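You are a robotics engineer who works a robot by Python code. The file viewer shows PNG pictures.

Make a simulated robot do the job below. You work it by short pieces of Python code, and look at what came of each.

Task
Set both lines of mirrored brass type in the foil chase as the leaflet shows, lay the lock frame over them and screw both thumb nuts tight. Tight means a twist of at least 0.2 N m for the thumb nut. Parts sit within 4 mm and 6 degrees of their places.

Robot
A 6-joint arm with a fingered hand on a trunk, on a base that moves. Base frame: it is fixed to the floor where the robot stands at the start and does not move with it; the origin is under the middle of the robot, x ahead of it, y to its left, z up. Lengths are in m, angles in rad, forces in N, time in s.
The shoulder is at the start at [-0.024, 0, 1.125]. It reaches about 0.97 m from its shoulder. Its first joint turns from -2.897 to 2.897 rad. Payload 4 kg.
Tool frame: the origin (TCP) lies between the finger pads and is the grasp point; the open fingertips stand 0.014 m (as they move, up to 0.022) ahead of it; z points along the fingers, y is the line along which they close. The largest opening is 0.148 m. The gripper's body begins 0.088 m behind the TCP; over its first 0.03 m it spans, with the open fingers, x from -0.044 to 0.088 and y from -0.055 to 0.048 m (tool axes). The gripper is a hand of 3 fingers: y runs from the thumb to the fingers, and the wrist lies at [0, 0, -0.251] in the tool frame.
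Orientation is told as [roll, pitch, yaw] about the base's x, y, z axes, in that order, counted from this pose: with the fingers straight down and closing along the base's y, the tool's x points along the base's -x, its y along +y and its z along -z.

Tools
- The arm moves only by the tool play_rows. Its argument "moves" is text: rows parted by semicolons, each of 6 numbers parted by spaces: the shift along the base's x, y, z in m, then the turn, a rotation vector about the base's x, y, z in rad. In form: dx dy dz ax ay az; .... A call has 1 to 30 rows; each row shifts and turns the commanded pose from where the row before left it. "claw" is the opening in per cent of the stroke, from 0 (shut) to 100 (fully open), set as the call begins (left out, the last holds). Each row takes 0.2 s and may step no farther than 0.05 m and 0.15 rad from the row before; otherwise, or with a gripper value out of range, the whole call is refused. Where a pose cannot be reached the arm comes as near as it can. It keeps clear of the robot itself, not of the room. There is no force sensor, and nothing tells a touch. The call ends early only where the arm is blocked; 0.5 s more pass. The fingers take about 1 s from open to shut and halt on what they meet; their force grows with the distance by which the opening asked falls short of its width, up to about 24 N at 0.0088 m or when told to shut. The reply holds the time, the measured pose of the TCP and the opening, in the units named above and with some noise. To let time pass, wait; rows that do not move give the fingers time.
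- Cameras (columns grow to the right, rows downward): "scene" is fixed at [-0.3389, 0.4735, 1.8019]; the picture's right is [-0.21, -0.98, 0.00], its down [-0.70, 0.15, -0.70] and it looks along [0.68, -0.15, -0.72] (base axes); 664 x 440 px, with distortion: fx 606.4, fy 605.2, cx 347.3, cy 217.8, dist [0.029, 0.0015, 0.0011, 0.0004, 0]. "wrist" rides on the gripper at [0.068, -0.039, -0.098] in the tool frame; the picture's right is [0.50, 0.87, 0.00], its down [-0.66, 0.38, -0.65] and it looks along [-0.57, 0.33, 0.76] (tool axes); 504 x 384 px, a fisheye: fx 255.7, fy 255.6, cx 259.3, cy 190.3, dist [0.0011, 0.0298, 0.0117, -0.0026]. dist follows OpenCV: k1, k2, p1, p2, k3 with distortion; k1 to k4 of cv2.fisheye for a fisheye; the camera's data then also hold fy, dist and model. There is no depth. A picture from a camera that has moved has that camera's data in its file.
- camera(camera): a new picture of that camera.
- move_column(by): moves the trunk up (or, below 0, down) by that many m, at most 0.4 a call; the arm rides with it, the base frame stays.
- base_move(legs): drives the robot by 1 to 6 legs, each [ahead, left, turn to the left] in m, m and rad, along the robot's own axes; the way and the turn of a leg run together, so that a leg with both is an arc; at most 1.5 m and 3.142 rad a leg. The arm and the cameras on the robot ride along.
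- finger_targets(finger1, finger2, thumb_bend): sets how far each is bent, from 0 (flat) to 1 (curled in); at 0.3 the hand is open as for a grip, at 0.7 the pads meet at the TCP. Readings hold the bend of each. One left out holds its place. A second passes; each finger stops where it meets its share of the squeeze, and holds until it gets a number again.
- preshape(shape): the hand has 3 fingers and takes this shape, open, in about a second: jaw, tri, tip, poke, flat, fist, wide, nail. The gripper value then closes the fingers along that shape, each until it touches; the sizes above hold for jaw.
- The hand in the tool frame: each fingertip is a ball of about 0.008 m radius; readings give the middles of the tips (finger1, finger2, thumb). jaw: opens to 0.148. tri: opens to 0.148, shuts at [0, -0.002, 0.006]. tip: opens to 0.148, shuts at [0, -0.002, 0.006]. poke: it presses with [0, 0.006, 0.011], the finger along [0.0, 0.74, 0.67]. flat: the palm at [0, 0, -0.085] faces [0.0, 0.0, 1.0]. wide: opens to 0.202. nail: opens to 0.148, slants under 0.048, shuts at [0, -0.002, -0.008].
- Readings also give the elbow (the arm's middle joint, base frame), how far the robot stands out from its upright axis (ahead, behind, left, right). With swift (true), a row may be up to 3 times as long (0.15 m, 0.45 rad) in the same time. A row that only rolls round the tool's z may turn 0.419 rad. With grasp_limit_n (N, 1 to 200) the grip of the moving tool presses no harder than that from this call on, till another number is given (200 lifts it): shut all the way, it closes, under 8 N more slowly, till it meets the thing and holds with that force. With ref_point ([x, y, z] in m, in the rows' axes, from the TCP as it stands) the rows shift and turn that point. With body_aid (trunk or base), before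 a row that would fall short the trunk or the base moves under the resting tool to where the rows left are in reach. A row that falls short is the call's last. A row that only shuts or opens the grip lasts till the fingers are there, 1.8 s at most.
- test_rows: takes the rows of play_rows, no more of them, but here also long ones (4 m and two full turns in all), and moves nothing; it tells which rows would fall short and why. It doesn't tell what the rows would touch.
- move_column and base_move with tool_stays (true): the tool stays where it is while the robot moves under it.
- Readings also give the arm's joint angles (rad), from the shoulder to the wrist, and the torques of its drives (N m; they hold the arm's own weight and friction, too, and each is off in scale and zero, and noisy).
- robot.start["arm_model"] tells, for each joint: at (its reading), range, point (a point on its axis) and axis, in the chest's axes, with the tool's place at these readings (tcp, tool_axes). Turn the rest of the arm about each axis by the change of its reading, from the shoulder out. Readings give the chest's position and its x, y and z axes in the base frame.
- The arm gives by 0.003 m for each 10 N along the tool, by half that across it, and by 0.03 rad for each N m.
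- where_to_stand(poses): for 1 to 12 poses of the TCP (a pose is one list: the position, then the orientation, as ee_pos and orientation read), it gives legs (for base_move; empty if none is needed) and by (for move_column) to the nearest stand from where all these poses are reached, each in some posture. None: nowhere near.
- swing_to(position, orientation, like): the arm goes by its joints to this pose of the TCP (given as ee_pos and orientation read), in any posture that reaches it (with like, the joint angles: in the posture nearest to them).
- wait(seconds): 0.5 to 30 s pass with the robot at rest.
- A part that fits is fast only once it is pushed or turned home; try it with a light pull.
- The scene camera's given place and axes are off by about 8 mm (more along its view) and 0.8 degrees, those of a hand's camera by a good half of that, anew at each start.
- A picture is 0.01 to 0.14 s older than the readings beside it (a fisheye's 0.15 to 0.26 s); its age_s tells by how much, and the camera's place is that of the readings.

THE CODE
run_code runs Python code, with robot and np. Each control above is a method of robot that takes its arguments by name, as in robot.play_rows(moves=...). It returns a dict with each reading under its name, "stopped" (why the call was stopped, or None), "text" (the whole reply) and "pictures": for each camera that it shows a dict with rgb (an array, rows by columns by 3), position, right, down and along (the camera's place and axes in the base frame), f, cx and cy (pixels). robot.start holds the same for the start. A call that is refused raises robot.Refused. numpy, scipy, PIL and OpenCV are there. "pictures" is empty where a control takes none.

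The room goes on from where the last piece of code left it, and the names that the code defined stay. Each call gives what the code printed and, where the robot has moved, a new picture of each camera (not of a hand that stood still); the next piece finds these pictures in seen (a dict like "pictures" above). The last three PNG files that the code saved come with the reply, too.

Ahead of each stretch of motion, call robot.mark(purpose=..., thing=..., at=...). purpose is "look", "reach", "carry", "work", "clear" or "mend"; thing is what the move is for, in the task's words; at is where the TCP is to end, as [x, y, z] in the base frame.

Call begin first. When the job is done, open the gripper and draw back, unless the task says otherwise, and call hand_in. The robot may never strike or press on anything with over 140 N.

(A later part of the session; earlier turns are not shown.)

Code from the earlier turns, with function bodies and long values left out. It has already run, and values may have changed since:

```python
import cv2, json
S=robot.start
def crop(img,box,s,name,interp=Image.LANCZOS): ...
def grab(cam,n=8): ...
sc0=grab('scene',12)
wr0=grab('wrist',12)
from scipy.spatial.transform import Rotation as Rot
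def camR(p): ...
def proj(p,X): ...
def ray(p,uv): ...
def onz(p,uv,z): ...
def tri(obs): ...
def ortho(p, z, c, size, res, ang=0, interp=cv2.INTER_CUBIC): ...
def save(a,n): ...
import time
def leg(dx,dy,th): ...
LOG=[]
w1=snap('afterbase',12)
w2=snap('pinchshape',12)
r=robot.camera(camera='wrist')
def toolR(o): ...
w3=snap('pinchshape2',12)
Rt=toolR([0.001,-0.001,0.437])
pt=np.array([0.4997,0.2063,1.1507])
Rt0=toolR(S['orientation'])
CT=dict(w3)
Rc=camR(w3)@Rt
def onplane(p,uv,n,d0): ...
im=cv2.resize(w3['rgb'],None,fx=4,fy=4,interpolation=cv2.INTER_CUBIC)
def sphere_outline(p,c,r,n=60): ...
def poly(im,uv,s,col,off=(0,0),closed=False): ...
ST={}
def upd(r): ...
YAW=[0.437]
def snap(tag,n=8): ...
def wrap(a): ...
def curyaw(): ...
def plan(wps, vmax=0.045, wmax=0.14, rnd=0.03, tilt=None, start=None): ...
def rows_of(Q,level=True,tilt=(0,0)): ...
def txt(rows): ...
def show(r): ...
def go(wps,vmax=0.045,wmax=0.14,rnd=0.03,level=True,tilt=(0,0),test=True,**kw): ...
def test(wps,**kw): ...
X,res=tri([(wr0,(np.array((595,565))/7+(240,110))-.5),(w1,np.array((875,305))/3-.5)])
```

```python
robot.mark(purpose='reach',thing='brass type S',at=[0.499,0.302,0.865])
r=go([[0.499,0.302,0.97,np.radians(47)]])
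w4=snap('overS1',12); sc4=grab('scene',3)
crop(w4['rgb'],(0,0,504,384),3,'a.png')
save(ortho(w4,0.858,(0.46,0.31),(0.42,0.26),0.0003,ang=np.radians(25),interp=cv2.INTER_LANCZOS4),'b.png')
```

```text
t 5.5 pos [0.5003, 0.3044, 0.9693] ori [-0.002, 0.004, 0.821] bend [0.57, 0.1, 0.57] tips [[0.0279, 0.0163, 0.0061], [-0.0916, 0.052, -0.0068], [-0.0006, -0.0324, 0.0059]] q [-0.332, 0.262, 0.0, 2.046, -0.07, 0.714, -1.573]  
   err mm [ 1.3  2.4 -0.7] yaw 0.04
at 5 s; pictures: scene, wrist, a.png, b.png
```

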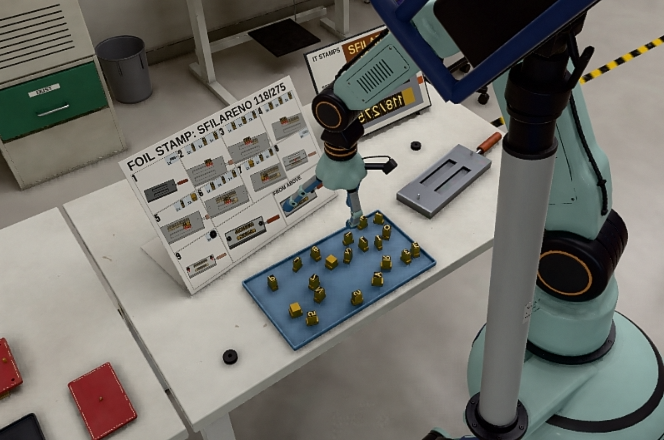

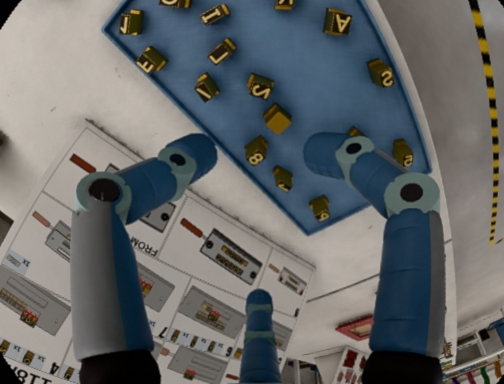

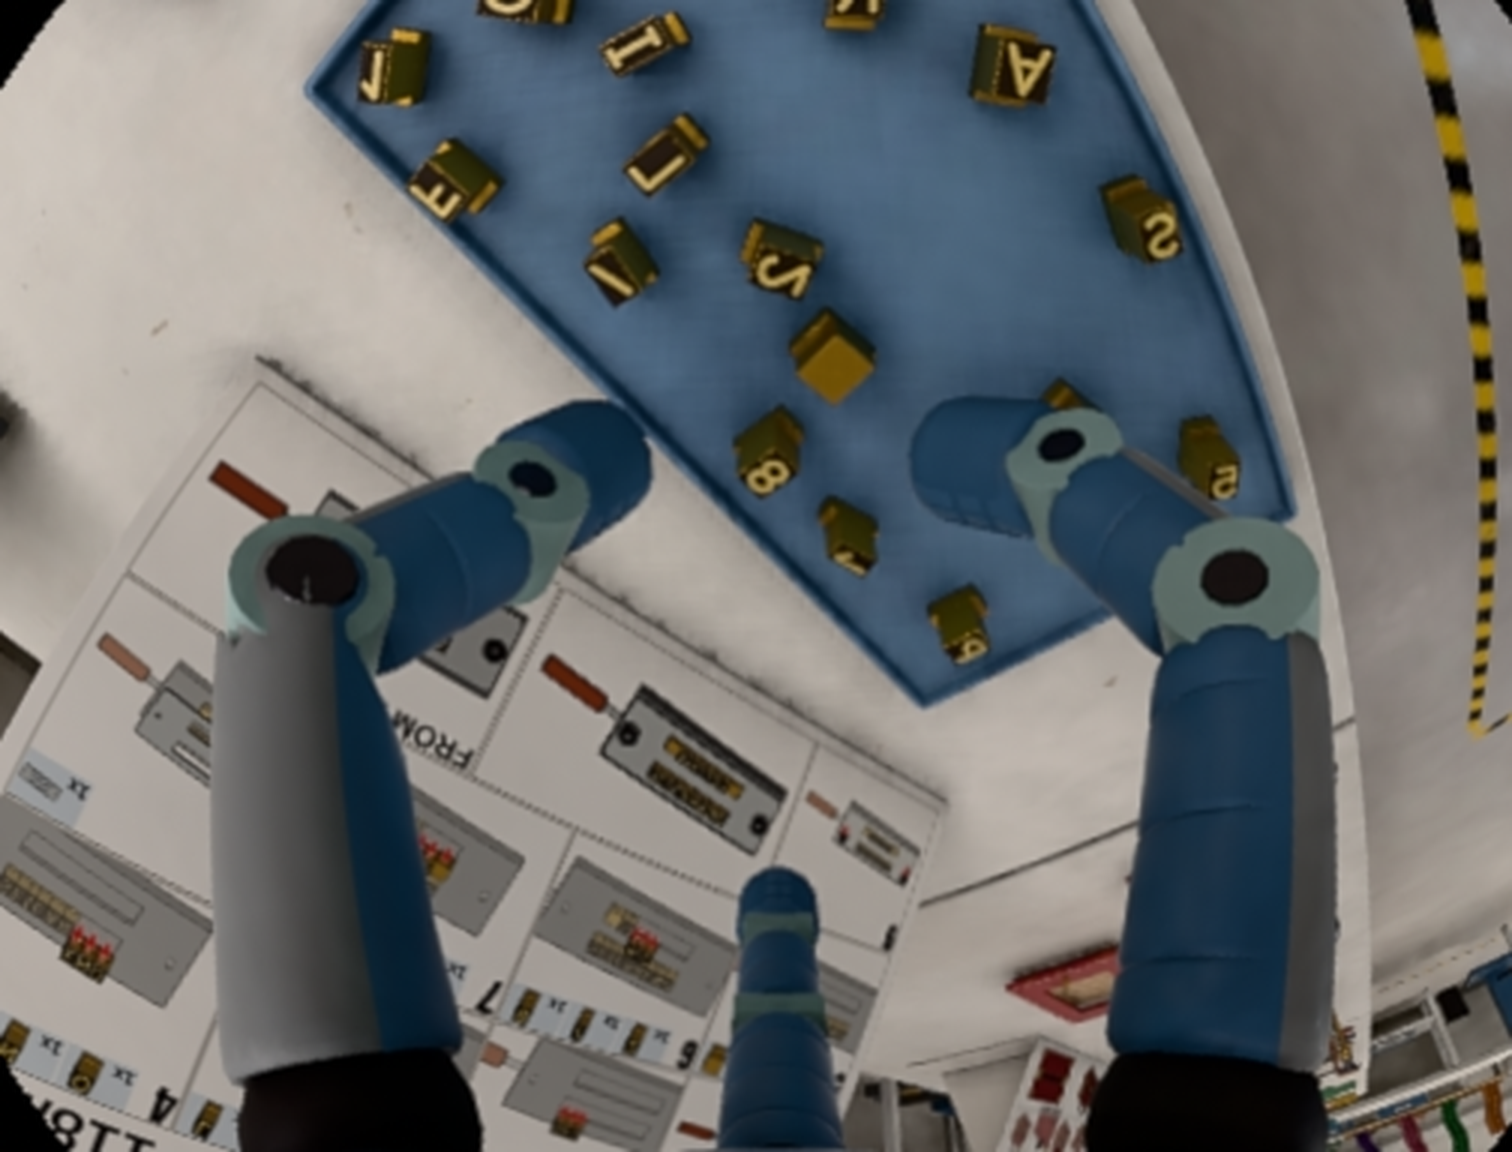

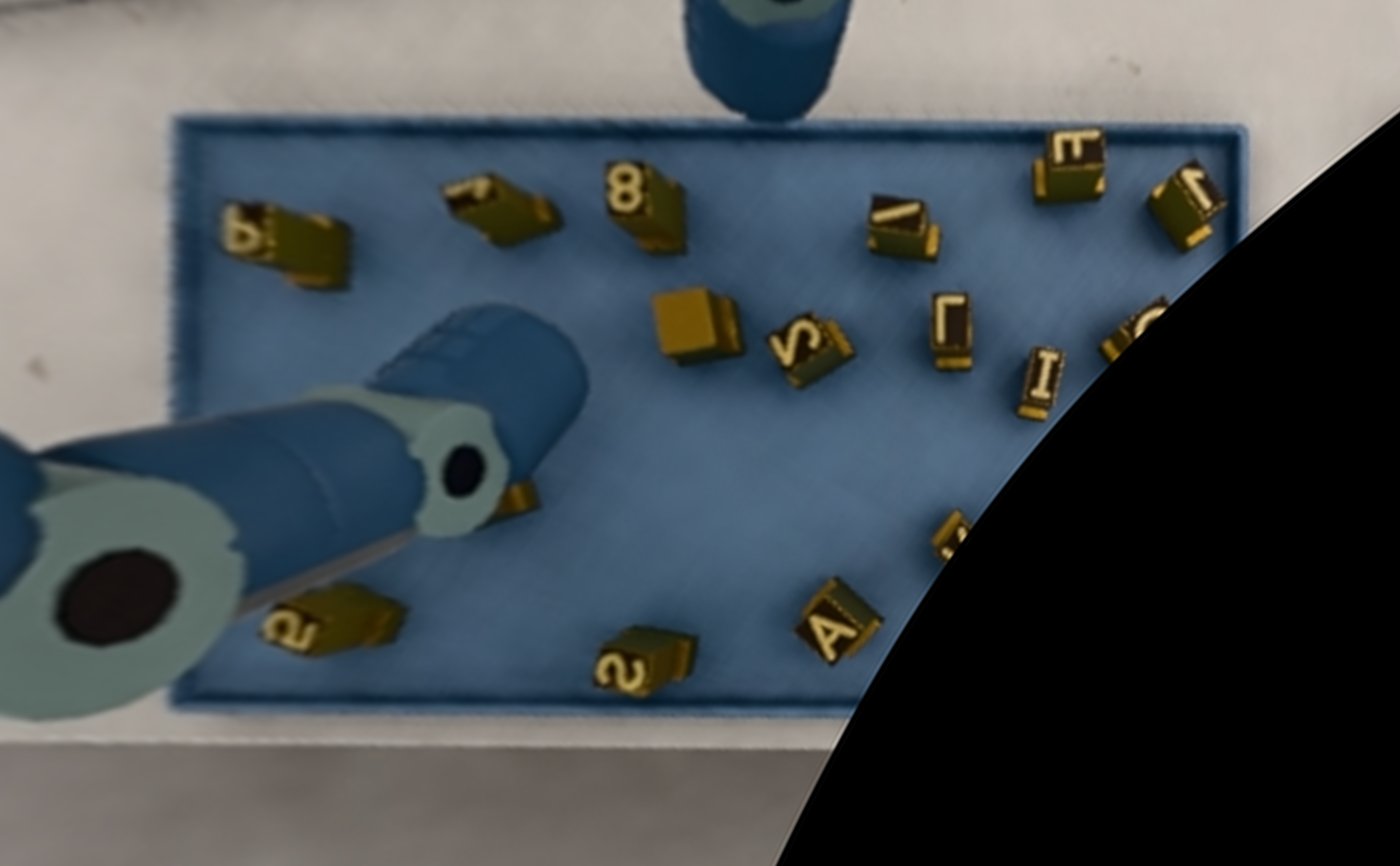

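```python
def tile(ims,cols):
    h=max(i.shape[0] for i in ims); w=max(i.shape[1] for i in ims); rows=(len(ims)+cols-1)//cols
    T=np.zeros((rows*h,cols*w,3),np.uint8)
    for k,i in enumerate(ims): T[k//cols*h:k//cols*h+i.shape[0],k%cols*w:k%cols*w+i.shape[1]]=i
    return T
def zoom(p,c,hw,s):
    M=np.float32([[1/s,0,c[0]-hw],[0,1/s,c[1]-hw]])
    return cv2.warpAffine(p['rgb'],M,(int(2*hw*s),int(2*hw*s)),flags=cv2.INTER_LANCZOS4|cv2.WARP_INVERSE_MAP)
def gam(a,g=0.75): return (255*(a/255.)**g).astype(np.uint8)
save(gam(tile([zoom(w4,np.array(c)/3,20,10) for c in [(780,260),(1140,220),(1012,65),(665,155),(622,262),(455,180),(395,68),(645,45),(832,355),(770,452),(850,537),(1208,460)]],4)),'a.png')
src=np.float32([(184,420),(612,243),(668,458),(256,648)])/5+(290,10)-.5
H=cv2.getPerspectiveTransform(np.float32([(0,0),(1400,0),(1400,640),(0,640)]),src)
save(cv2.warpPerspective(sc0['rgb'],H,(1400,640),flags=cv2.INTER_LANCZOS4|cv2.WARP_INVERSE_MAP),'b.png')
```

```text
Traceback (most recent call last):
  File "code15", line 13, in <module>
    H=cv2.getPerspectiveTransform(np.float32([(0,0),(1400,0),(1400,640),(0,640)]),src)
cv2.error: OpenCV(4.12.0) /io/opencv/modules/imgproc/src/imgwarp.cpp:3565: error: (-215:Assertion failed) src.checkVector(2, CV_32F) == 4 && dst.checkVector(2, CV_32F) == 4 in function 'getPerspectiveTransform'
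at 5 s; pictures: a.png
```

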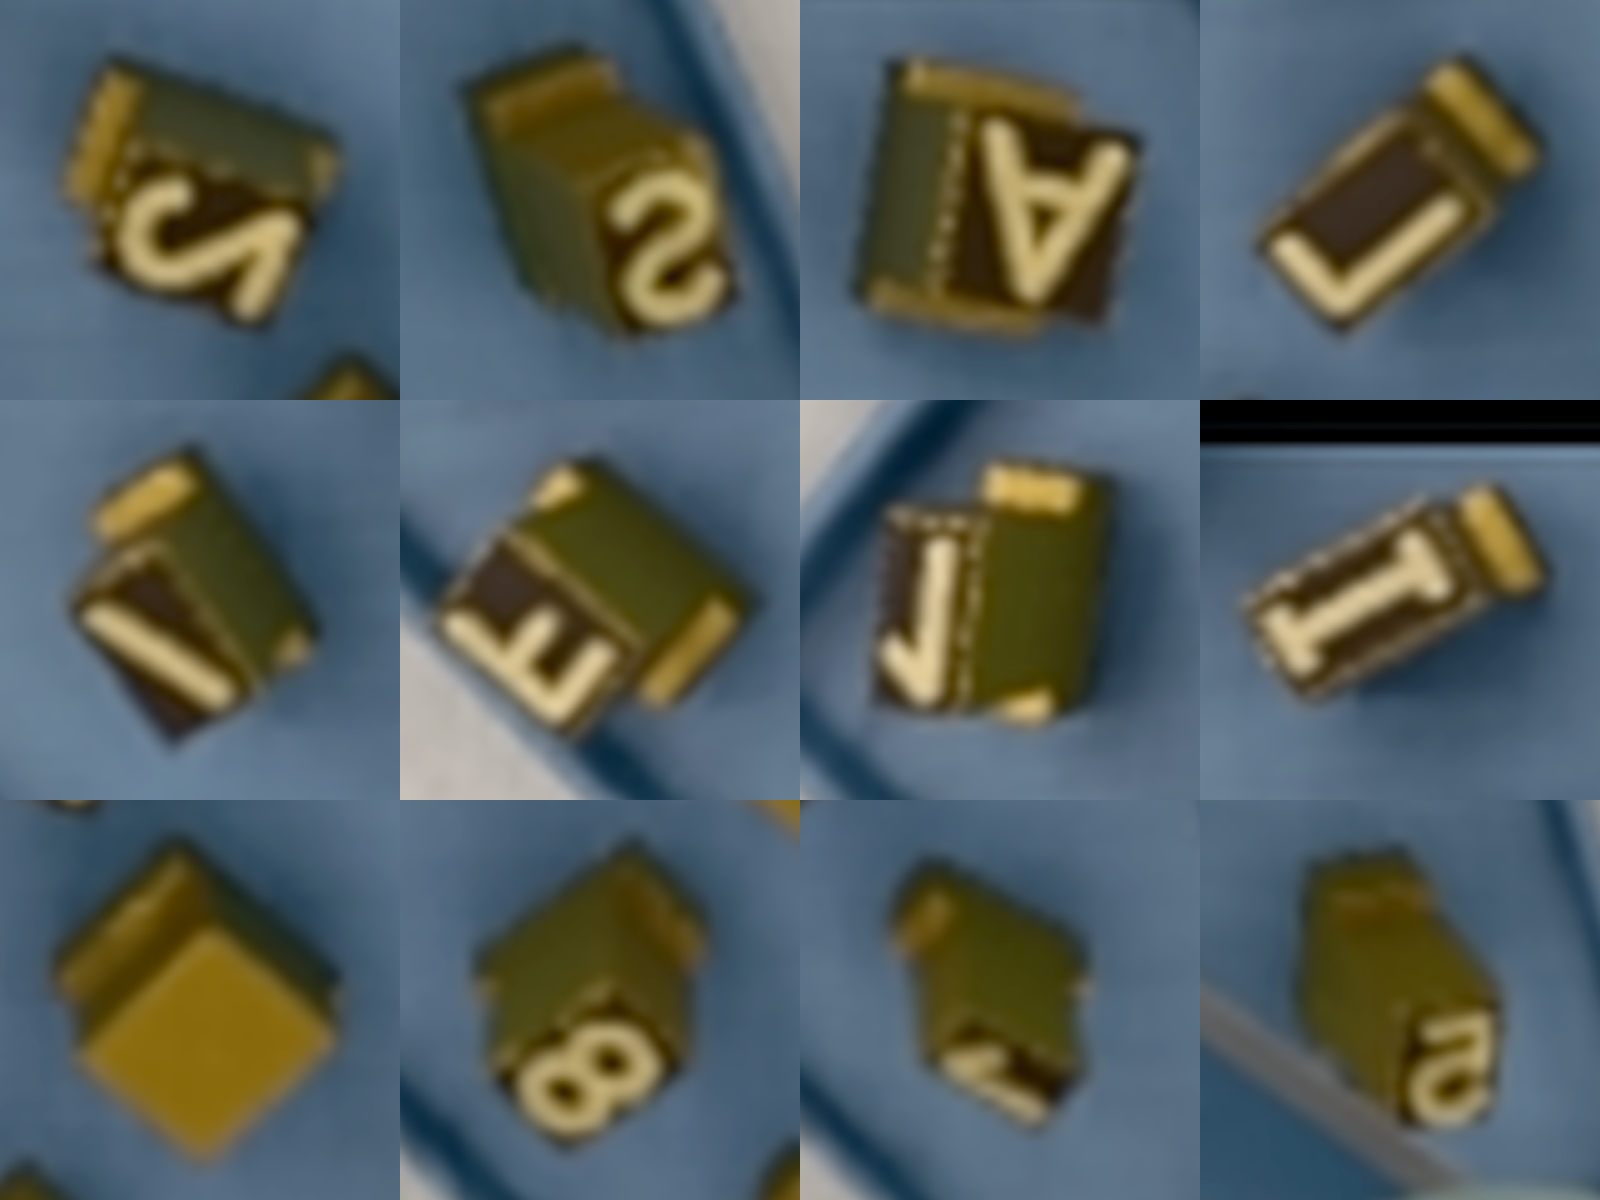

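```python
for p in (wr0,w1,w3,w4):
    Rt=toolR(p['to']); print(Rt.T@(p['position']-p['tp']), Rot.from_matrix((camR(p)@Rt)@Rc.T).as_rotvec().round(4),p['age_s'])
for i in range(4):
    q=robot.camera(camera='wrist')['pictures']['wrist']; print(q['position'],q['right'],q['along'])
src=np.float32(np.array([(184,420),(612,243),(668,458),(256,648)])/5+(290,10)-.5)
H=cv2.getPerspectiveTransform(np.float32([(0,0),(1400,0),(1400,640),(0,640)]),src)
save(cv2.warpPerspective(sc0['rgb'],H,(1400,640),flags=cv2.INTER_LANCZOS4|cv2.WARP_INVERSE_MAP),'b.png')
save(ortho(w1,0.858,(0.46,0.31),(0.42,0.26),0.0003,ang=np.radians(25),interp=cv2.INTER_LANCZOS4),'a.png')
```

```text
[ 0.06948213 -0.04026213 -0.09880984] [-0.0005  0.0008 -0.0011] 0.188
[ 0.06905318 -0.03901206 -0.09720816] [-0.0004 -0.     -0.0006] 0.182
[ 0.06914379 -0.03896974 -0.09720821] [0. 0. 0.] 0.186
[ 0.06865939 -0.03958103 -0.09794718] [ 0.001   0.0008 -0.0011] 0.184
[0.4826 0.2276 1.0676] [-9.746e-01  2.240e-01 -1.000e-04] [ 0.1458  0.634  -0.7595]
[0.4826 0.2276 1.0676] [-9.746e-01  2.240e-01 -1.000e-04] [ 0.1458  0.634  -0.7595]
[0.4826 0.2276 1.0676] [-9.746e-01  2.240e-01 -1.000e-04] [ 0.1458  0.634  -0.7595]
[0.4826 0.2276 1.0676] [-9.746e-01  2.240e-01 -1.000e-04] [ 0.1458  0.634  -0.7595]
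at 5 s; pictures: b.png, a.png
```

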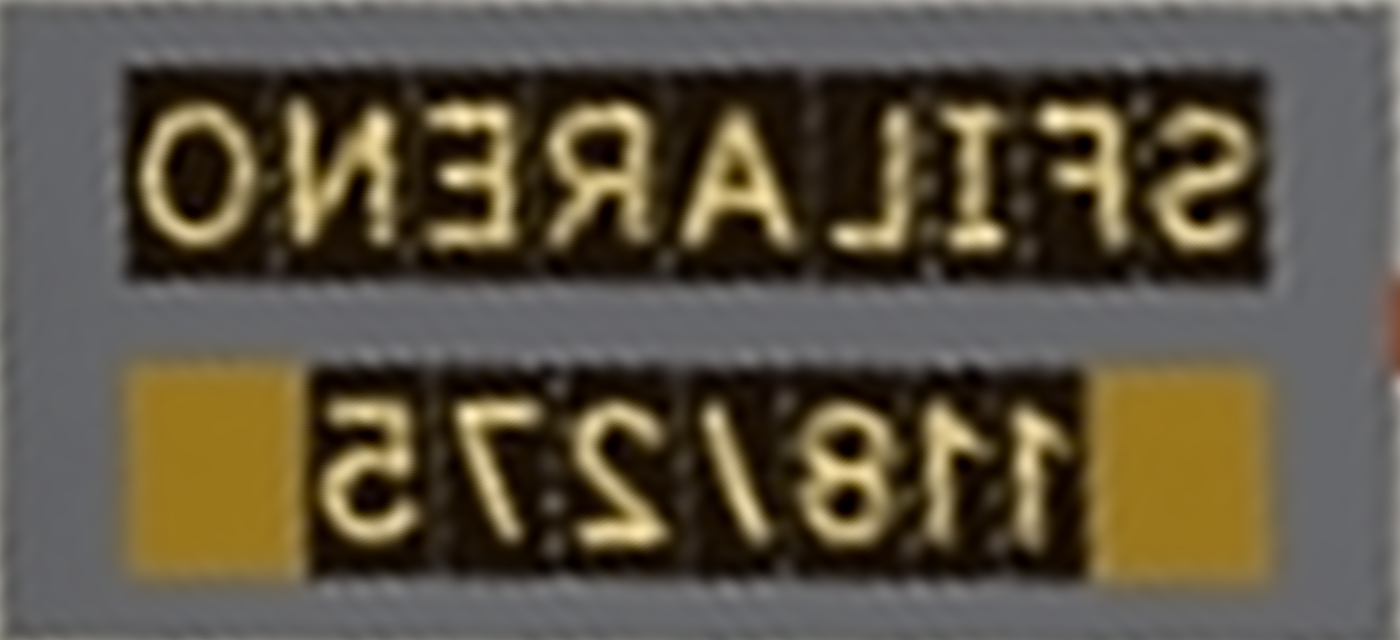

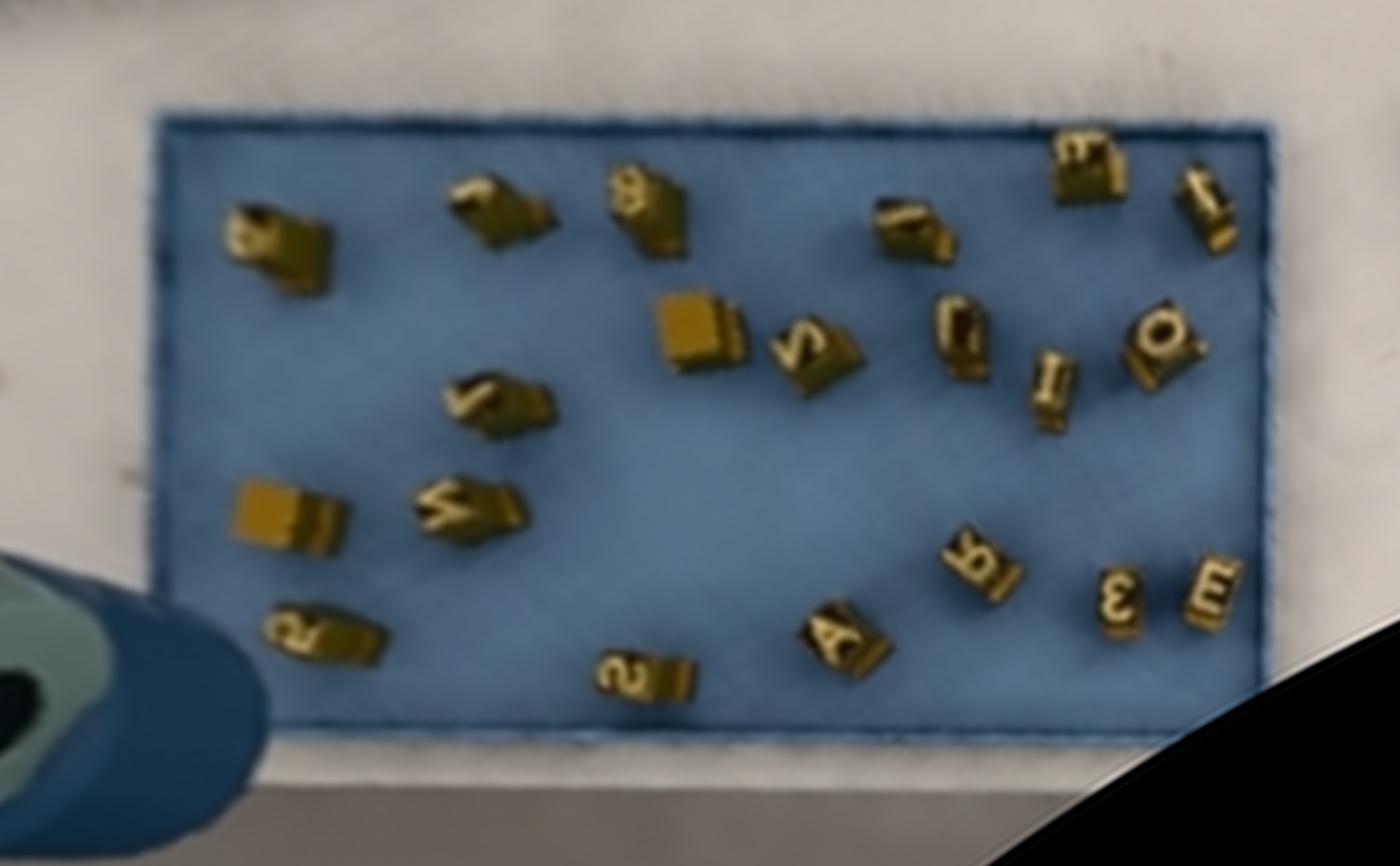

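```python
from scipy.optimize import least_squares
from scipy.ndimage import map_coordinates
from scipy.sparse import lil_matrix
MP0=np.array([0.0684,-0.0395,-0.098]); 
_a=np.radians(30); _t=np.arctan2(0.6535,0.7569)
_r=np.array([np.sin(_a),np.cos(_a),0]); _f=np.array([-np.cos(_a),np.sin(_a),0])
MR0=np.array([_r,_f*np.cos(_t)-np.array([0,0,1])*np.sin(_t),_f*np.sin(_t)+np.array([0,0,1])*np.cos(_t)])
print(MR0.round(4))
MOUNT=np.zeros(6)
def cam(p,m=None,dv=None,tool=False):
    m=MOUNT if m is None else m
    q={k:p[k] for k in('rgb','f','fy','cx','cy','dist','model')}
    if 'tp' not in p:
        dv=p.get('dv',np.zeros(6)) if dv is None else dv
        q['position']=p['position']+dv[:3]; q['right'],q['down'],q['along']=camR(p)@Rot.from_rotvec(dv[3:]).as_matrix().T; return q
    Rm=MR0@Rot.from_rotvec(m[3:]).as_matrix().T; pm=MP0+m[:3]
    if tool: q['position']=pm; q['right'],q['down'],q['along']=Rm; return q
    dv=p.get('dv',np.zeros(6)) if dv is None else dv
    Rt=Rot.from_rotvec(dv[3:]).as_matrix()@toolR(p['to'])
    q['position']=p['tp']+dv[:3]+Rt@pm; q['right'],q['down'],q['along']=Rm@Rt.T
    return q
wr0['tips']=np.array(S['fingertips']); w1['tips']=np.array(S['fingertips']); w3['tips']=np.array([[0.0284,0.016,0.0071],[-0.0916,0.052,-0.0068],[-0.0003,-0.0337,0.007]])
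def fmask(p):
    if 'fm' in p: return p['fm']
    M=np.zeros(p['rgb'].shape[:2],np.uint8)
    if 'tips' in p:
        c=cam(p,tool=True)
        for t in p['tips']:
            e=np.array([t[0],t[1],0]); rr=np.linalg.norm(e); e/=rr
            rk=0.059 if rr<0.05 else 0.059+(rr-0.05)*0.3
            J=[e*0.05+(0,0,-0.1),e*rk+(0,0,-0.049),t+e*0.003]
            for a,b,r0,r1 in((J[0],J[1],.014,.014),(J[1],J[2],.014,.0115)):
                for s in np.linspace(0,1,14):
                    cv2.fillConvexPoly(M,np.round(sphere_outline(c,a+(b-a)*s,r0+(r1-r0)*s,20)).astype(np.int32),1)
    p['fm']=M; return M
def simg(p):
    if 'simg' not in p:
        a=p['rgb'].astype(np.float32); p['simg']=a[...,2]-0.5*a[...,0]
    return p['simg']
# dims: D, Df, hf, H
DIM=np.array([0.0175,0.0245,0.007,0.028]); Z0=0.830
PROF=np.array([(0,-1,0,0),(0,1,0,0),(0,1,1,0),(1,0,1,0),(1,0,0,1),(-1,0,0,1),(-1,0,1,0),(0,-1,1,0)],float)
EDG=[]
for i in range(8):
    j=(i+1)%8
    for sx in(-1,1): EDG.append((np.r_[sx,PROF[i]],np.r_[sx,PROF[j]]))
    EDG.append((np.r_[-1,PROF[i]],np.r_[1,PROF[i]]))
def loc(C,w,dim): return np.stack([C[...,0]*w/2,C[...,1]*dim[0]/2+C[...,2]*dim[1]/2,C[...,3]*dim[2]+C[...,4]*dim[3]],-1)
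def Rz(a): c,s=np.cos(a),np.sin(a); return np.array([[c,-s,0],[s,c,0],[0,0,1]])
def pR(P): return Rot.from_rotvec(P.get('tilt',np.zeros(3))).as_matrix()@Rz(P['a']-np.pi/2)   # local y = letter up
def pdim(P,dim=None):
    d=(DIM if dim is None else dim).copy(); d[3]+=P.get('dH',0); return d
def hits(c,uv,P):
    d=ray(c,uv)@pR(P); o=(c['position']-P['p'])@pR(P); dm=pdim(P); out=np.zeros(len(d),bool)
    for lo,hi in(((-P['w']/2,-dm[0]/2,0),(P['w']/2,dm[0]/2,dm[3])),((-P['w']/2,-dm[1]/2,0),(P['w']/2,dm[1]/2,dm[2]))):
        with np.errstate(divide='ignore',invalid='ignore'):
            t1=(np.array(lo)-o)/d; t2=(np.array(hi)-o)/d
        out|=np.minimum(t1,t2).max(1)<np.maximum(t1,t2).min(1)
    return out
def sil(c,P,step=1.2):
    Cs=[];Ts=[]; R=pR(P); dm=pdim(P)
    for a,b in EDG:
        ua,ub=proj(c,loc(np.array([a,b]),P['w'],dm)@R.T+P['p']); L=np.linalg.norm(ub-ua)
        if L<3.2: continue
        n=int((L-3)/step)+1; t=(np.linspace(1.5,L-1.5,n) if n>1 else np.array([L/2]))/L
        Cs.append(a+np.outer(t,b-a)); Ts.append(np.tile((ub-ua)/L,(n,1)))
    if not Cs: return np.zeros((0,5)),np.zeros((0,2)),np.zeros((0,2))
    C=np.vstack(Cs);T=np.vstack(Ts); uv=proj(c,loc(C,P['w'],dm)@R.T+P['p']); N=np.c_[T[:,1],-T[:,0]]
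    h1=hits(c,uv+0.25*N,P);h2=hits(c,uv-0.25*N,P); N[h1]*=-1; k=h1^h2
    k&=~hits(c,uv+2*N,P)
    return C[k],uv[k],N[k]
def meas(p,c,P,others=(),rng=3,minc=22,skipbottom=False):
    C,uv,N=sil(c,P)
    if len(C)==0: return C,uv,N
    H_,W_=p['rgb'].shape[:2]
    k=(uv[:,0]>5)&(uv[:,0]<W_-6)&(uv[:,1]>5)&(uv[:,1]<H_-6)
    if skipbottom: k&=(C[:,3]+C[:,4])>0.99
    C,uv,N=C[k],uv[k],N[k]
    if len(C)==0: return C,uv,N
    k=fmask(p)[np.round(uv[:,1]).astype(int),np.round(uv[:,0]).astype(int)]==0
    for O in others:
        if O is not P and np.linalg.norm(O['p']-P['p'])<0.09: k&=~(hits(c,uv+2.5*N,O)|hits(c,uv,O))
    C,uv,N=C[k],uv[k],N[k]
    if len(C)==0: return C,uv,N
    t=np.arange(-rng-3,rng+3.01,0.25); X=uv[:,None,:]+t[None,:,None]*N[:,None,:]
    s=map_coordinates(simg(p),[X[...,1],X[...,0]],order=1,mode='nearest')
    g=s[:,8:]-s[:,:-8]; tg=t[4:-4]; g=g*(abs(tg)<=rng)*(1-0.15*(tg/rng)**2)
    i0=g.argmax(1)+4; out=np.zeros(len(C)); ok=np.zeros(len(C),bool)
    for n in range(len(C)):
        i=i0[n]
        if i<8 or i>len(t)-9: continue
        lo,hi=s[n,i-8],s[n,i+8]
        if hi-lo<minc: continue
        m=(lo+hi)/2; seg=s[n,i-8:i+9]; j=np.where((seg[:-1]<m)&(seg[1:]>=m))[0]
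        if len(j)==0: continue
        j=j[np.argmin(abs(j-7.5))]; out[n]=t[i-8+j]+0.25*(m-seg[j])/(seg[j+1]-seg[j]); ok[n]=True
    return C[ok],(uv+out[:,None]*N)[ok],N[ok]
def o2w(px,c=(0.46,0.31),size=(1400,866),res=0.0003,ang=np.radians(25)):
    ex=np.array([np.cos(ang),np.sin(ang)]); ey=np.array([-np.sin(ang),np.cos(ang)])
    return np.array(c)-(px[1]-size[1]/2)*res*ex-(px[0]-size[0]/2)*res*ey
SW=dict(S=125,F=121,I=92,L=118,A=144,R=133,E=123,N=134,O=153,Q1=178,Q2=178,P=128); SW.update({'1a':92,'1b':92,'8':121,'/':104,'2':128,'7':122,'5':128,'3':125})
init={'P':(250,228,176),'1a':(478,195,115),'8':(628,190,0),'/':(898,215,85),'F':(1078,147,90),'1b':(1200,190,35),'Q1':(686,322,100),'2':(800,343,120),'L':(957,320,180),'I':(1053,375,-10),'O':(1163,332,-45),'7':(472,393,110),'N':(443,505,105),'Q2':(262,510,80),'5':(290,630,65),'S':(622,677,88),'A':(830,635,45),'R':(970,555,50),'3':(1120,595,0),'E':(1213,590,-17)}
PC={k:dict(n=k,p=np.r_[o2w(v[:2]),Z0],a=np.radians(25+v[2]),w=SW[k]*1e-4) for k,v in init.items()}
for k in('Q1','Q2'): PC[k]['dH']=-0.003
def draw(p,Ps,c=None,box=None,s=4,pts=None):
    c=cam(p) if c is None else c
    box=box or (0,0,p['rgb'].shape[1],p['rgb'].shape[0])
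    im=gam(cv2.resize(p['rgb'][box[1]:box[3],box[0]:box[2]],None,fx=s,fy=s,interpolation=cv2.INTER_CUBIC))
    for P in Ps:
        R=pR(P); dm=pdim(P)
        for a,b in EDG:
            C=a+np.outer(np.linspace(0,1,12),b-a); X=loc(C,P['w'],dm)@R.T+P['p']
            o=(c['position']-P['p'])@R; Xl=loc(C,P['w'],dm); d=o-Xl; d/=np.linalg.norm(d,axis=1)[:,None]; hid=np.zeros(len(C),bool)
            for lo,hi in(((-P['w']/2,-dm[0]/2,0),(P['w']/2,dm[0]/2,dm[3])),((-P['w']/2,-dm[1]/2,0),(P['w']/2,dm[1]/2,dm[2]))):
                t1=(np.array(lo)+2e-5-Xl)/d; t2=(np.array(hi)-2e-5-Xl)/d; tn=np.minimum(t1,t2).max(1); tf=np.maximum(t1,t2).min(1); hid|=(tn<tf)&(tf>0)
            uv=proj(c,X)
            for i in range(11):
                if not(hid[i] or hid[i+1]): poly(im,uv[i:i+2],s,(255,0,0),box[:2])
    if pts is not None:
        for u in pts: cv2.circle(im,tuple(np.round((u-box[:2]+.5)*s-.5).astype(int)),1,(0,255,0),-1)
    return im
save(draw(w4,PC.values(),box=(90,0,440,240)),'a.png')
```

```text
[[ 0.5     0.866   0.    ]
 [-0.6555  0.3785 -0.6535]
 [-0.566   0.3268  0.7569]]
at 5 s; pictures: a.png
```

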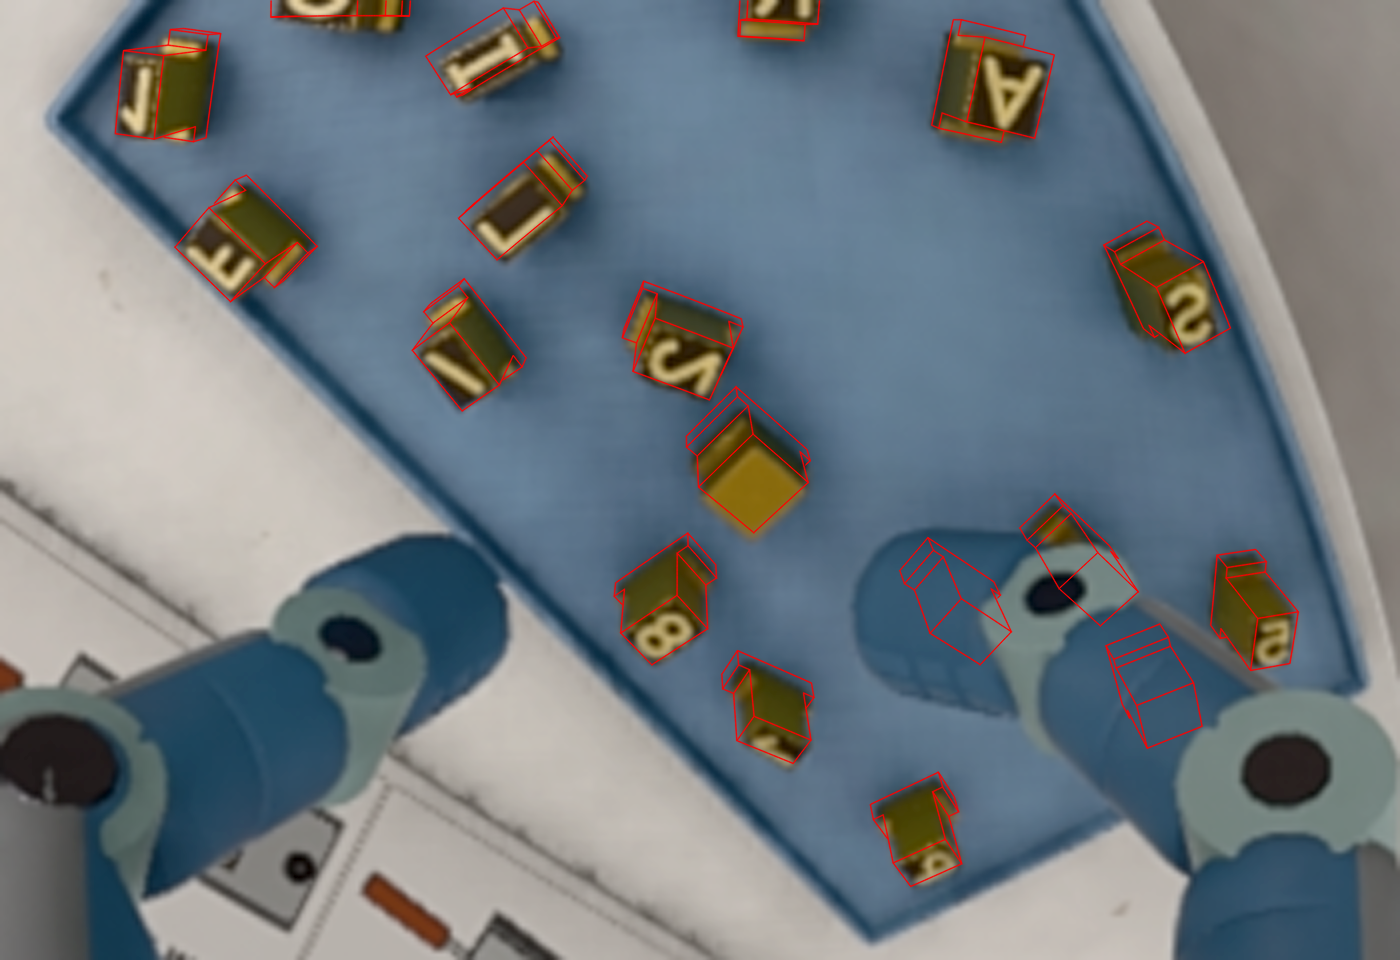

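```python
BIAS=0.0
def bundle(views,names=None,iters=4,rng=3,verbose=True,fixmount=False,sig=0.35,sdv=(0.0004,0.0007)):
    global MOUNT,DIM,Z0,BIAS,KW
    names=names or [k for k in PC if not PC[k].get('gone')]
    for it in range(iters):
        obs=[]
        for vi,p in enumerate(views):
            c=cam(p); pres=[PC[k] for k in p.get('present',PC)]
            for pi,k in enumerate(names):
                if k not in p.get('present',PC): continue
                C,uv,N=meas(p,c,PC[k],pres,rng=rng if it<2 else 2)
                if len(C)>=6: obs.append((vi,pi,C,uv,N))
        nv,npc=len(views),len(names)
        x0=np.r_[MOUNT,DIM,Z0,BIAS,PC['Q1']['dH'],KW,np.concatenate([p.get('dv',np.zeros(6)) for p in views]),np.concatenate([[*PC[k]['p'][:2],PC[k]['a'],PC[k]['w']] for k in names])]
        o1=15;o2=o1+6*nv
        def f(x):
            cs=[cam(p,x[:6],x[o1+6*i:o1+6*i+6]) for i,p in enumerate(views)]; res=[]
            XX=[[] for v in views]
            for vi,pi,C,uv,N in obs:
                px,py,a,w=x[o2+4*pi:o2+4*pi+4]; dm=x[6:10].copy()
                if names[pi][0]=='Q': dm[3]+=x[12]
                XX[vi].append(loc(C,w,dm)@Rz(a-np.pi/2).T+(px,py,x[10]))
            for vi in range(nv):
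                if not XX[vi]: continue
                uv=np.vstack([o[3] for o in obs if o[0]==vi]);N=np.vstack([o[4] for o in obs if o[0]==vi])
                e=(((proj(cs[vi],np.vstack(XX[vi]))-uv)*N).sum(1)+x[11])/sig
                res.append(np.sign(e)*np.sqrt(2*(np.sqrt(1+e*e)-1))*0.5)
            res.append(x[:3]/0.003);res.append(x[3:6]/0.006);res.append([x[11]/0.2])
            for i,p in enumerate(views):
                d=x[o1+6*i:o1+6*i+6]; s=sdv if 'tp' in p else (0.006,0.01)
                res.append(d[:3]/s[0]);res.append(d[3:]/s[1])
            res.append([(x[o2+4*pi+3]-(x[13]*SW[k]+x[14]))/0.0003 for pi,k in enumerate(names)])
            res.append((x[o2:]-x0[o2:])/np.tile([.01,.01,.5,.01],npc)); res.append([x[14]/0.001])
            return np.concatenate(res)
        xs=np.r_[[1e-3]*3,[2e-3]*3,[1e-3]*5,0.1,1e-3,1e-5,1e-3,[1e-3]*(6*nv),[1e-3,1e-3,.02,1e-3]*npc]
        sol=least_squares(lambda y:f(x0+y*xs),np.zeros(len(x0)),max_nfev=6,diff_step=None); x=x0+sol.x*xs
        MOUNT=x[:6];DIM=x[6:10];Z0=x[10];BIAS=x[11];KW=x[13:15]
        for k in('Q1','Q2'):PC[k]['dH']=x[12]
        for i,p in enumerate(views): p['dv']=x[o1+6*i:o1+6*i+6]
        for pi,k in enumerate(names):
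            v=x[o2+4*pi:o2+4*pi+4]; PC[k].update(p=np.r_[v[:2],Z0],a=v[2],w=v[3])
    sd=np.sqrt(np.diag(np.linalg.inv(sol.jac.T@sol.jac)))*xs
    if verbose:
        print('n',sum(len(o[2]) for o in obs),'rms',np.sqrt(np.mean(sol.fun**2))*2*sig)
        print('mount',(MOUNT*1000).round(1),'sd',(sd[:6]*1000).round(1)); print('dim',(DIM*1000).round(2),(sd[6:10]*1000).round(2),'z0',round(Z0,4),round(sd[10],4),'bias',round(BIAS,2),'dH',round(x[12],4),'KW',KW)
        for p in views: print(p.get('tag'),(p['dv']*1000).round(1))
KW=np.array([1e-4,0.])
t0=time.time(); bundle([wr0,w1,w4],iters=5); print(time.time()-t0)
for k,P in PC.items(): print(k,P['p'].round(4),round(np.degrees(P['a']),1),round(P['w']*1000,2))
save(draw(w4,PC.values(),box=(90,0,440,240)),'a.png')
```

```text
n 1755 rms 0.2706334524193761
mount [ 0.5 -2.3  0.  -3.3  0.3 -1.5] sd [1.5 1.5 3.  1.8 2.  3.7]
dim [16.85 23.65  6.84 26.52] [0.18 0.2  0.61 0.33] z0 0.8275 0.0032 bias -0.11 dH -0.0068 KW [ 0.00010861 -0.00032768]
None [-0.1 -0.  -0.1 -0.1  0.1 -0.2]
afterbase [ 0.   0.1 -0.   0.4 -0.1  0.5]
overS1 [ 0.  -0.   0.1 -0.2  0.  -0.3]
29.43787717819214
P [0.4584 0.4614 0.8275] 201.4 13.24
1a [0.4969 0.4047 0.8275] 132.4 9.56
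8 [0.5185 0.3622 0.8275] 27.2 13.11
/ [0.5462 0.2842 0.8275] 108.0 10.77
F [0.588  0.2427 0.8275] 119.1 12.96
1b [0.5925 0.2039 0.8275] 59.1 9.55
Q1 [0.4893 0.3328 0.8275] 125.4 19.08
2 [0.4981 0.2951 0.8275] 147.0 13.54
L [0.5242 0.2557 0.8275] 205.5 12.36
I [0.521  0.2229 0.8275] 13.3 9.81
O [0.5477 0.197  0.8275] -29.4 16.18
7 [0.442  0.3784 0.8275] 130.9 12.89
N [0.4075 0.3732 0.8275] 135.6 14.2
Q2 [0.3814 0.4264 0.8275] 101.5 18.94
5 [0.3534 0.398  0.8275] 91.8 13.61
S [0.3843 0.3014 0.8275] 104.2 13.41
A [0.4221 0.2492 0.8275] 72.6 15.33
R [0.4616 0.2207 0.8275] 76.1 14.25
3 [0.4689 0.1753 0.8275] 26.1 13.1
E [0.4839 0.1506 0.8275] 4.3 13.28
at 5 s; pictures: a.png
```

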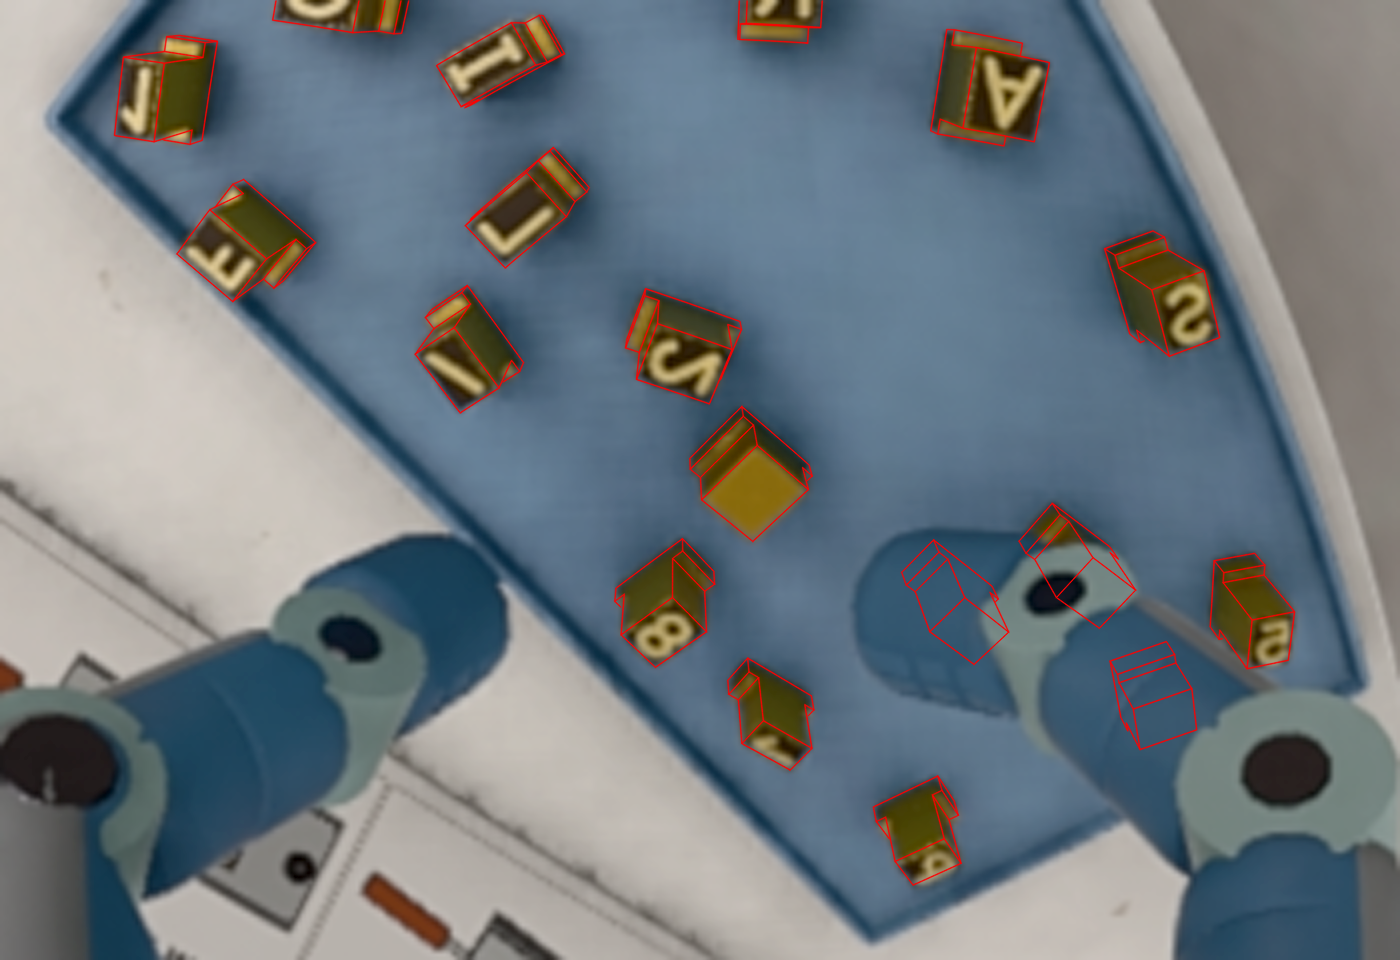

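```python
def face(p,P,res=0.00015,dz=0.0005,size=(0.021,0.024)):
    q=cam(p); im=gam(ortho(q,P['p'][2]+pdim(P)[3]+dz,P['p'],size,res,ang=P['a'],interp=cv2.INTER_LANCZOS4)).copy()
    cv2.putText(im,P['n'],(2,14),0,0.5,(255,255,255),1); return im
ks=list(PC)
save(tile([face(p,PC[k]) for grp in (ks[:10],ks[10:]) for p in (w4,w1) for k in grp],10),'a.png')
```

```text
at 5 s; pictures: a.png
```

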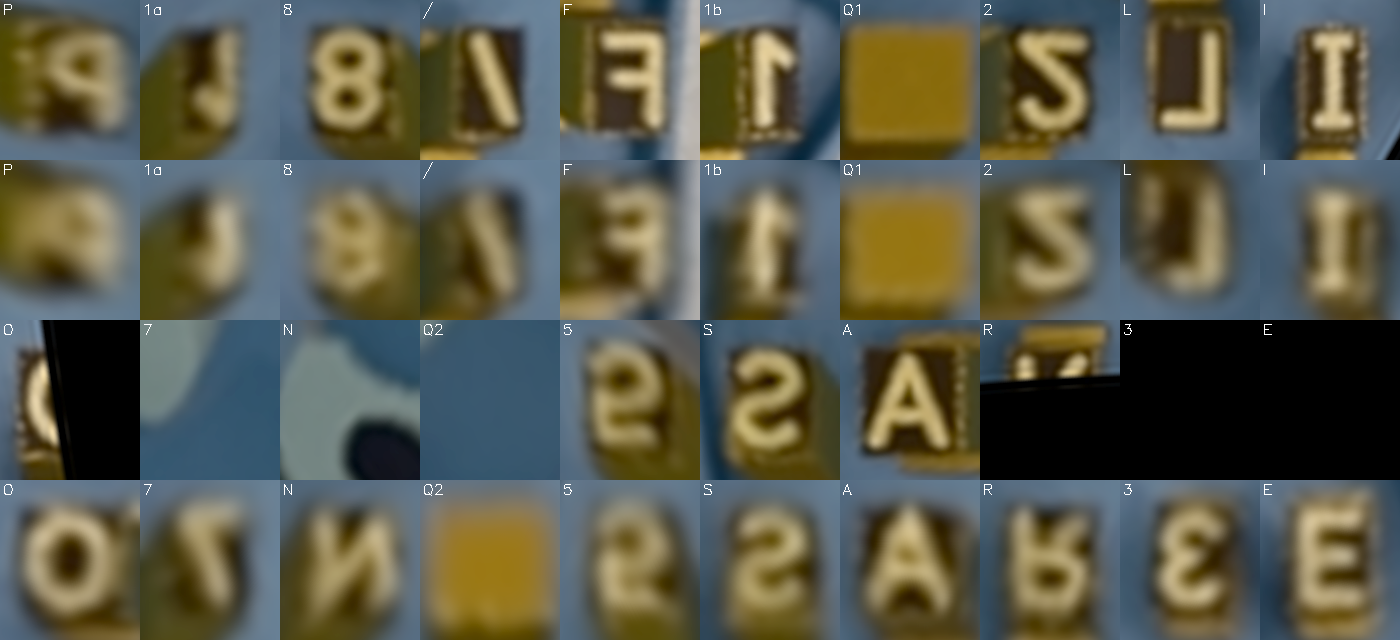

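```python
for k in('1a','2','5','R','E'): PC[k]['a']+=np.pi
ims=[]
for p in (wr0,w4):
    c=cam(p,tool=True)
    for t in p['tips']:
        u=proj(c,t); im=gam(zoom(p,u,30,7)).copy(); poly(im,sphere_outline(c,t,0.008),7,(255,0,0),u-30+0.5-0.5/7); ims.append(im)
save(tile(ims,3),'a.png')
c0,c1,c4=cam(wr0),cam(w1),cam(w4)
f3=lambda u:np.array(u)/3-.5
print('leaf BR',tri([(c0,f3((797,696))),(c1,f3((583,439))),(c4,f3((256,356)))]))
print('leaf BL',tri([(c1,f3((1103,609))),(c4,f3((948,799)))]))
print('tray RR',tri([(c0,f3((761,614))),(c1,f3((588,288))),(c4,f3((304,90)))]))
print('nutR',tri([(c0,f3((492,695))),(cam(w3),f3((217,318)))]))
for n,a,b in[('chFL',(653,518),(516,86)),('chRL',(672,627),(477,258)),('chRR',(388,641),(122,187)),('chFR',(340,550),(119,27))]: print(n,tri([(c0,f3(a)),(c1,f3(b))]))
print('leafTR',tri([(c1,f3((452,914))),(cam(sc0),np.array((696,181))/2.4)]),'TL',tri([(c1,f3((1063,997))),(cam(sc0),np.array((285,390))/2.4)]))
```

```text
leaf BR (array([0.70380345, 0.27418346, 0.8246718 ]), [array([ 0.1, -0. ]), array([-0. ,  0.2]), array([-0. , -0.3])])
leaf BL (array([0.47118086, 0.62893547, 0.82243156]), [array([-0.1,  0.1]), array([ 0.2, -0.1])])
tray RR (array([0.627559  , 0.19642639, 0.8325016 ]), [array([0.2, 0.2]), array([-0.5, -0.2]), array([ 0.9, -0. ])])
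nutR (array([0.83957753, 0.03871347, 0.83026475]), [array([-0.,  0.]), array([ 0.1, -0. ])])
chFL (array([0.57818742, 0.08541903, 0.84196768]), [array([-0.2,  0.1]), array([0.3, 0. ])])
chRL (array([0.6604107 , 0.13989606, 0.84531594]), [array([ 0.6, -0.2]), array([-0.8, -0.1])])
chRR (array([ 0.80931695, -0.06323664,  0.84049156]), [array([-0.1,  0.1]), array([ 0.1, -0. ])])
chFR (array([ 0.7297516 , -0.11978652,  0.83839129]), [array([-0.2,  0.1]), array([ 0.3, -0. ])])
leafTR (array([0.80457733, 0.34824931, 1.08734314]), [array([ 4.8, -5.2]), array([ 0.7, -5.5])]) TL (array([0.58978284, 0.70128526, 1.08328836]), [array([ 2.1, -4.7]), array([-1.6, -6.1])])
at 5 s; pictures: a.png
```

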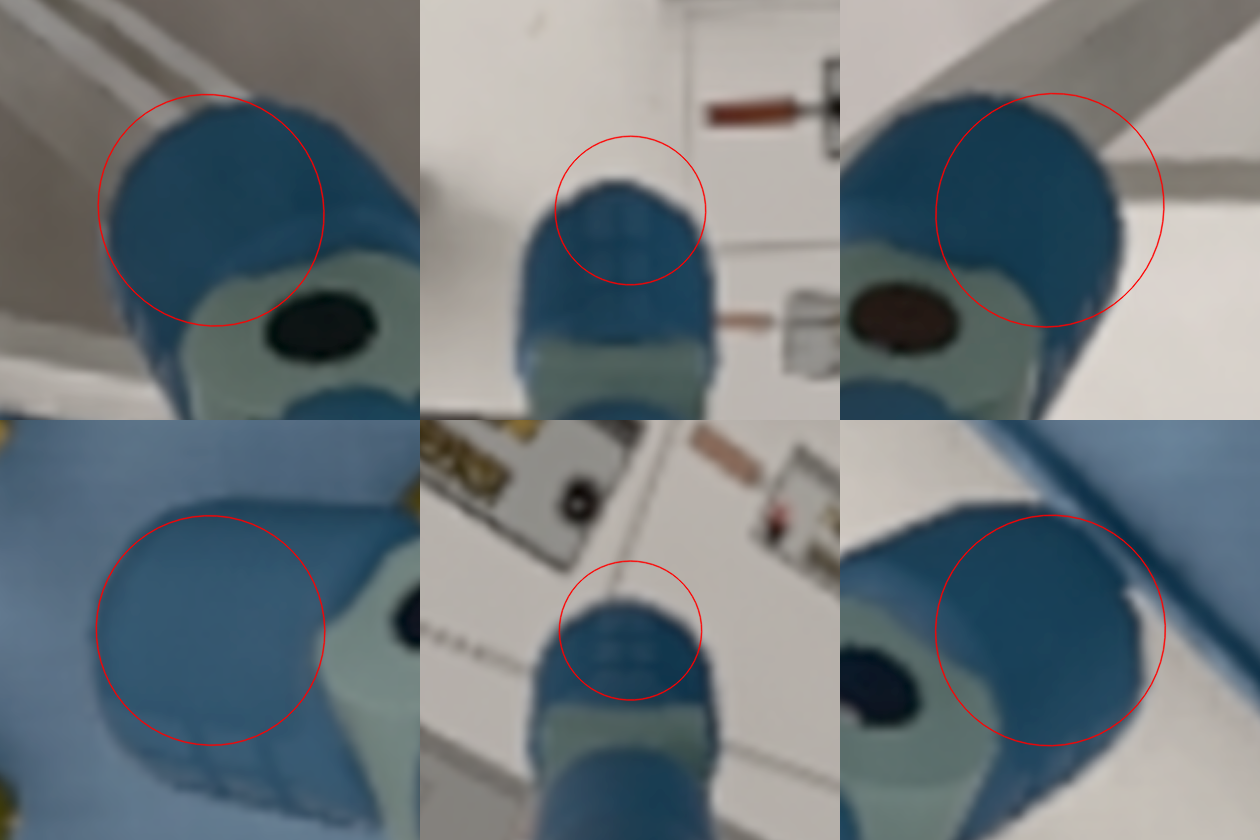

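```python
RP=0.019
PCEN=np.array([RP/2*0.866,-RP/4,0.006])
def grasp_pose(P,depth=0.007,yaw=None,da=0.0):
    psi=P['a']-np.radians(120) if yaw is None else yaw
    beta=np.arctan2(P['p'][1]-SH[1],P['p'][0]-SH[0]); mid=beta-np.pi/2-0.05
    psi=mid+wrap(psi-mid)
    T=P['p']+(0,0,pdim(P)[3]-depth)-toolR([0,0,psi])@PCEN
    T=T+da*np.array([np.cos(psi+np.pi/6),np.sin(psi+np.pi/6),0])
    return np.r_[T,psi]
SH=np.array([0.188,0.01])
G=grasp_pose(PC['S']); print(G,np.degrees(G[3]))
robot.mark(purpose='reach',thing='brass type S',at=G[:3].round(4).tolist())
r=go([G+(0,0,0.04,0)])
w5=snap('overS2',10); 
bundle([wr0,w1,w4,w5],iters=3)
save(draw(w5,PC.values(),box=(0,0,504,300),s=3),'a.png')
```

```text
[ 0.39346973  0.30369338  0.85306616 -0.27654076] -15.844618134383662
t 7.7 pos [0.3929, 0.3015, 0.8931] ori [0.0, -0.006, -0.274] bend [0.57, 0.1, 0.57] tips [[0.0279, 0.0163, 0.0061], [-0.0916, 0.052, -0.0068], [-0.0006, -0.0324, 0.0059]] q [-0.532, 0.318, 0.0, 2.325, -0.188, 0.391, -0.155]  
   err mm [-0.6 -2.2  0. ] yaw 0.15
n 2522 rms 0.3811701367606662
mount [ 3.6  2.6 -0.   3.4 -4.  -6.7] sd [0.7 0.7 3.  1.  1.1 2.4]
dim [16.61 22.92  8.93 27.39] [0.14 0.14 0.32 0.17] z0 0.8283 0.0031 bias -0.12 dH -0.0065 KW [ 0.0001082  -0.00079014]
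None [-0.1 -0.7 -0.2 -0.2  0.5 -1.5]
afterbase [-0.6  0.  -0.4  0.4  1.  -1.5]
overS1 [ 0.3  0.1 -0.  -0.1  0.6 -3.8]
overS2 [ 0.3  0.5  0.6 -1.5 -1.5  6.9]
at 8 s; pictures: scene, wrist, a.png
```

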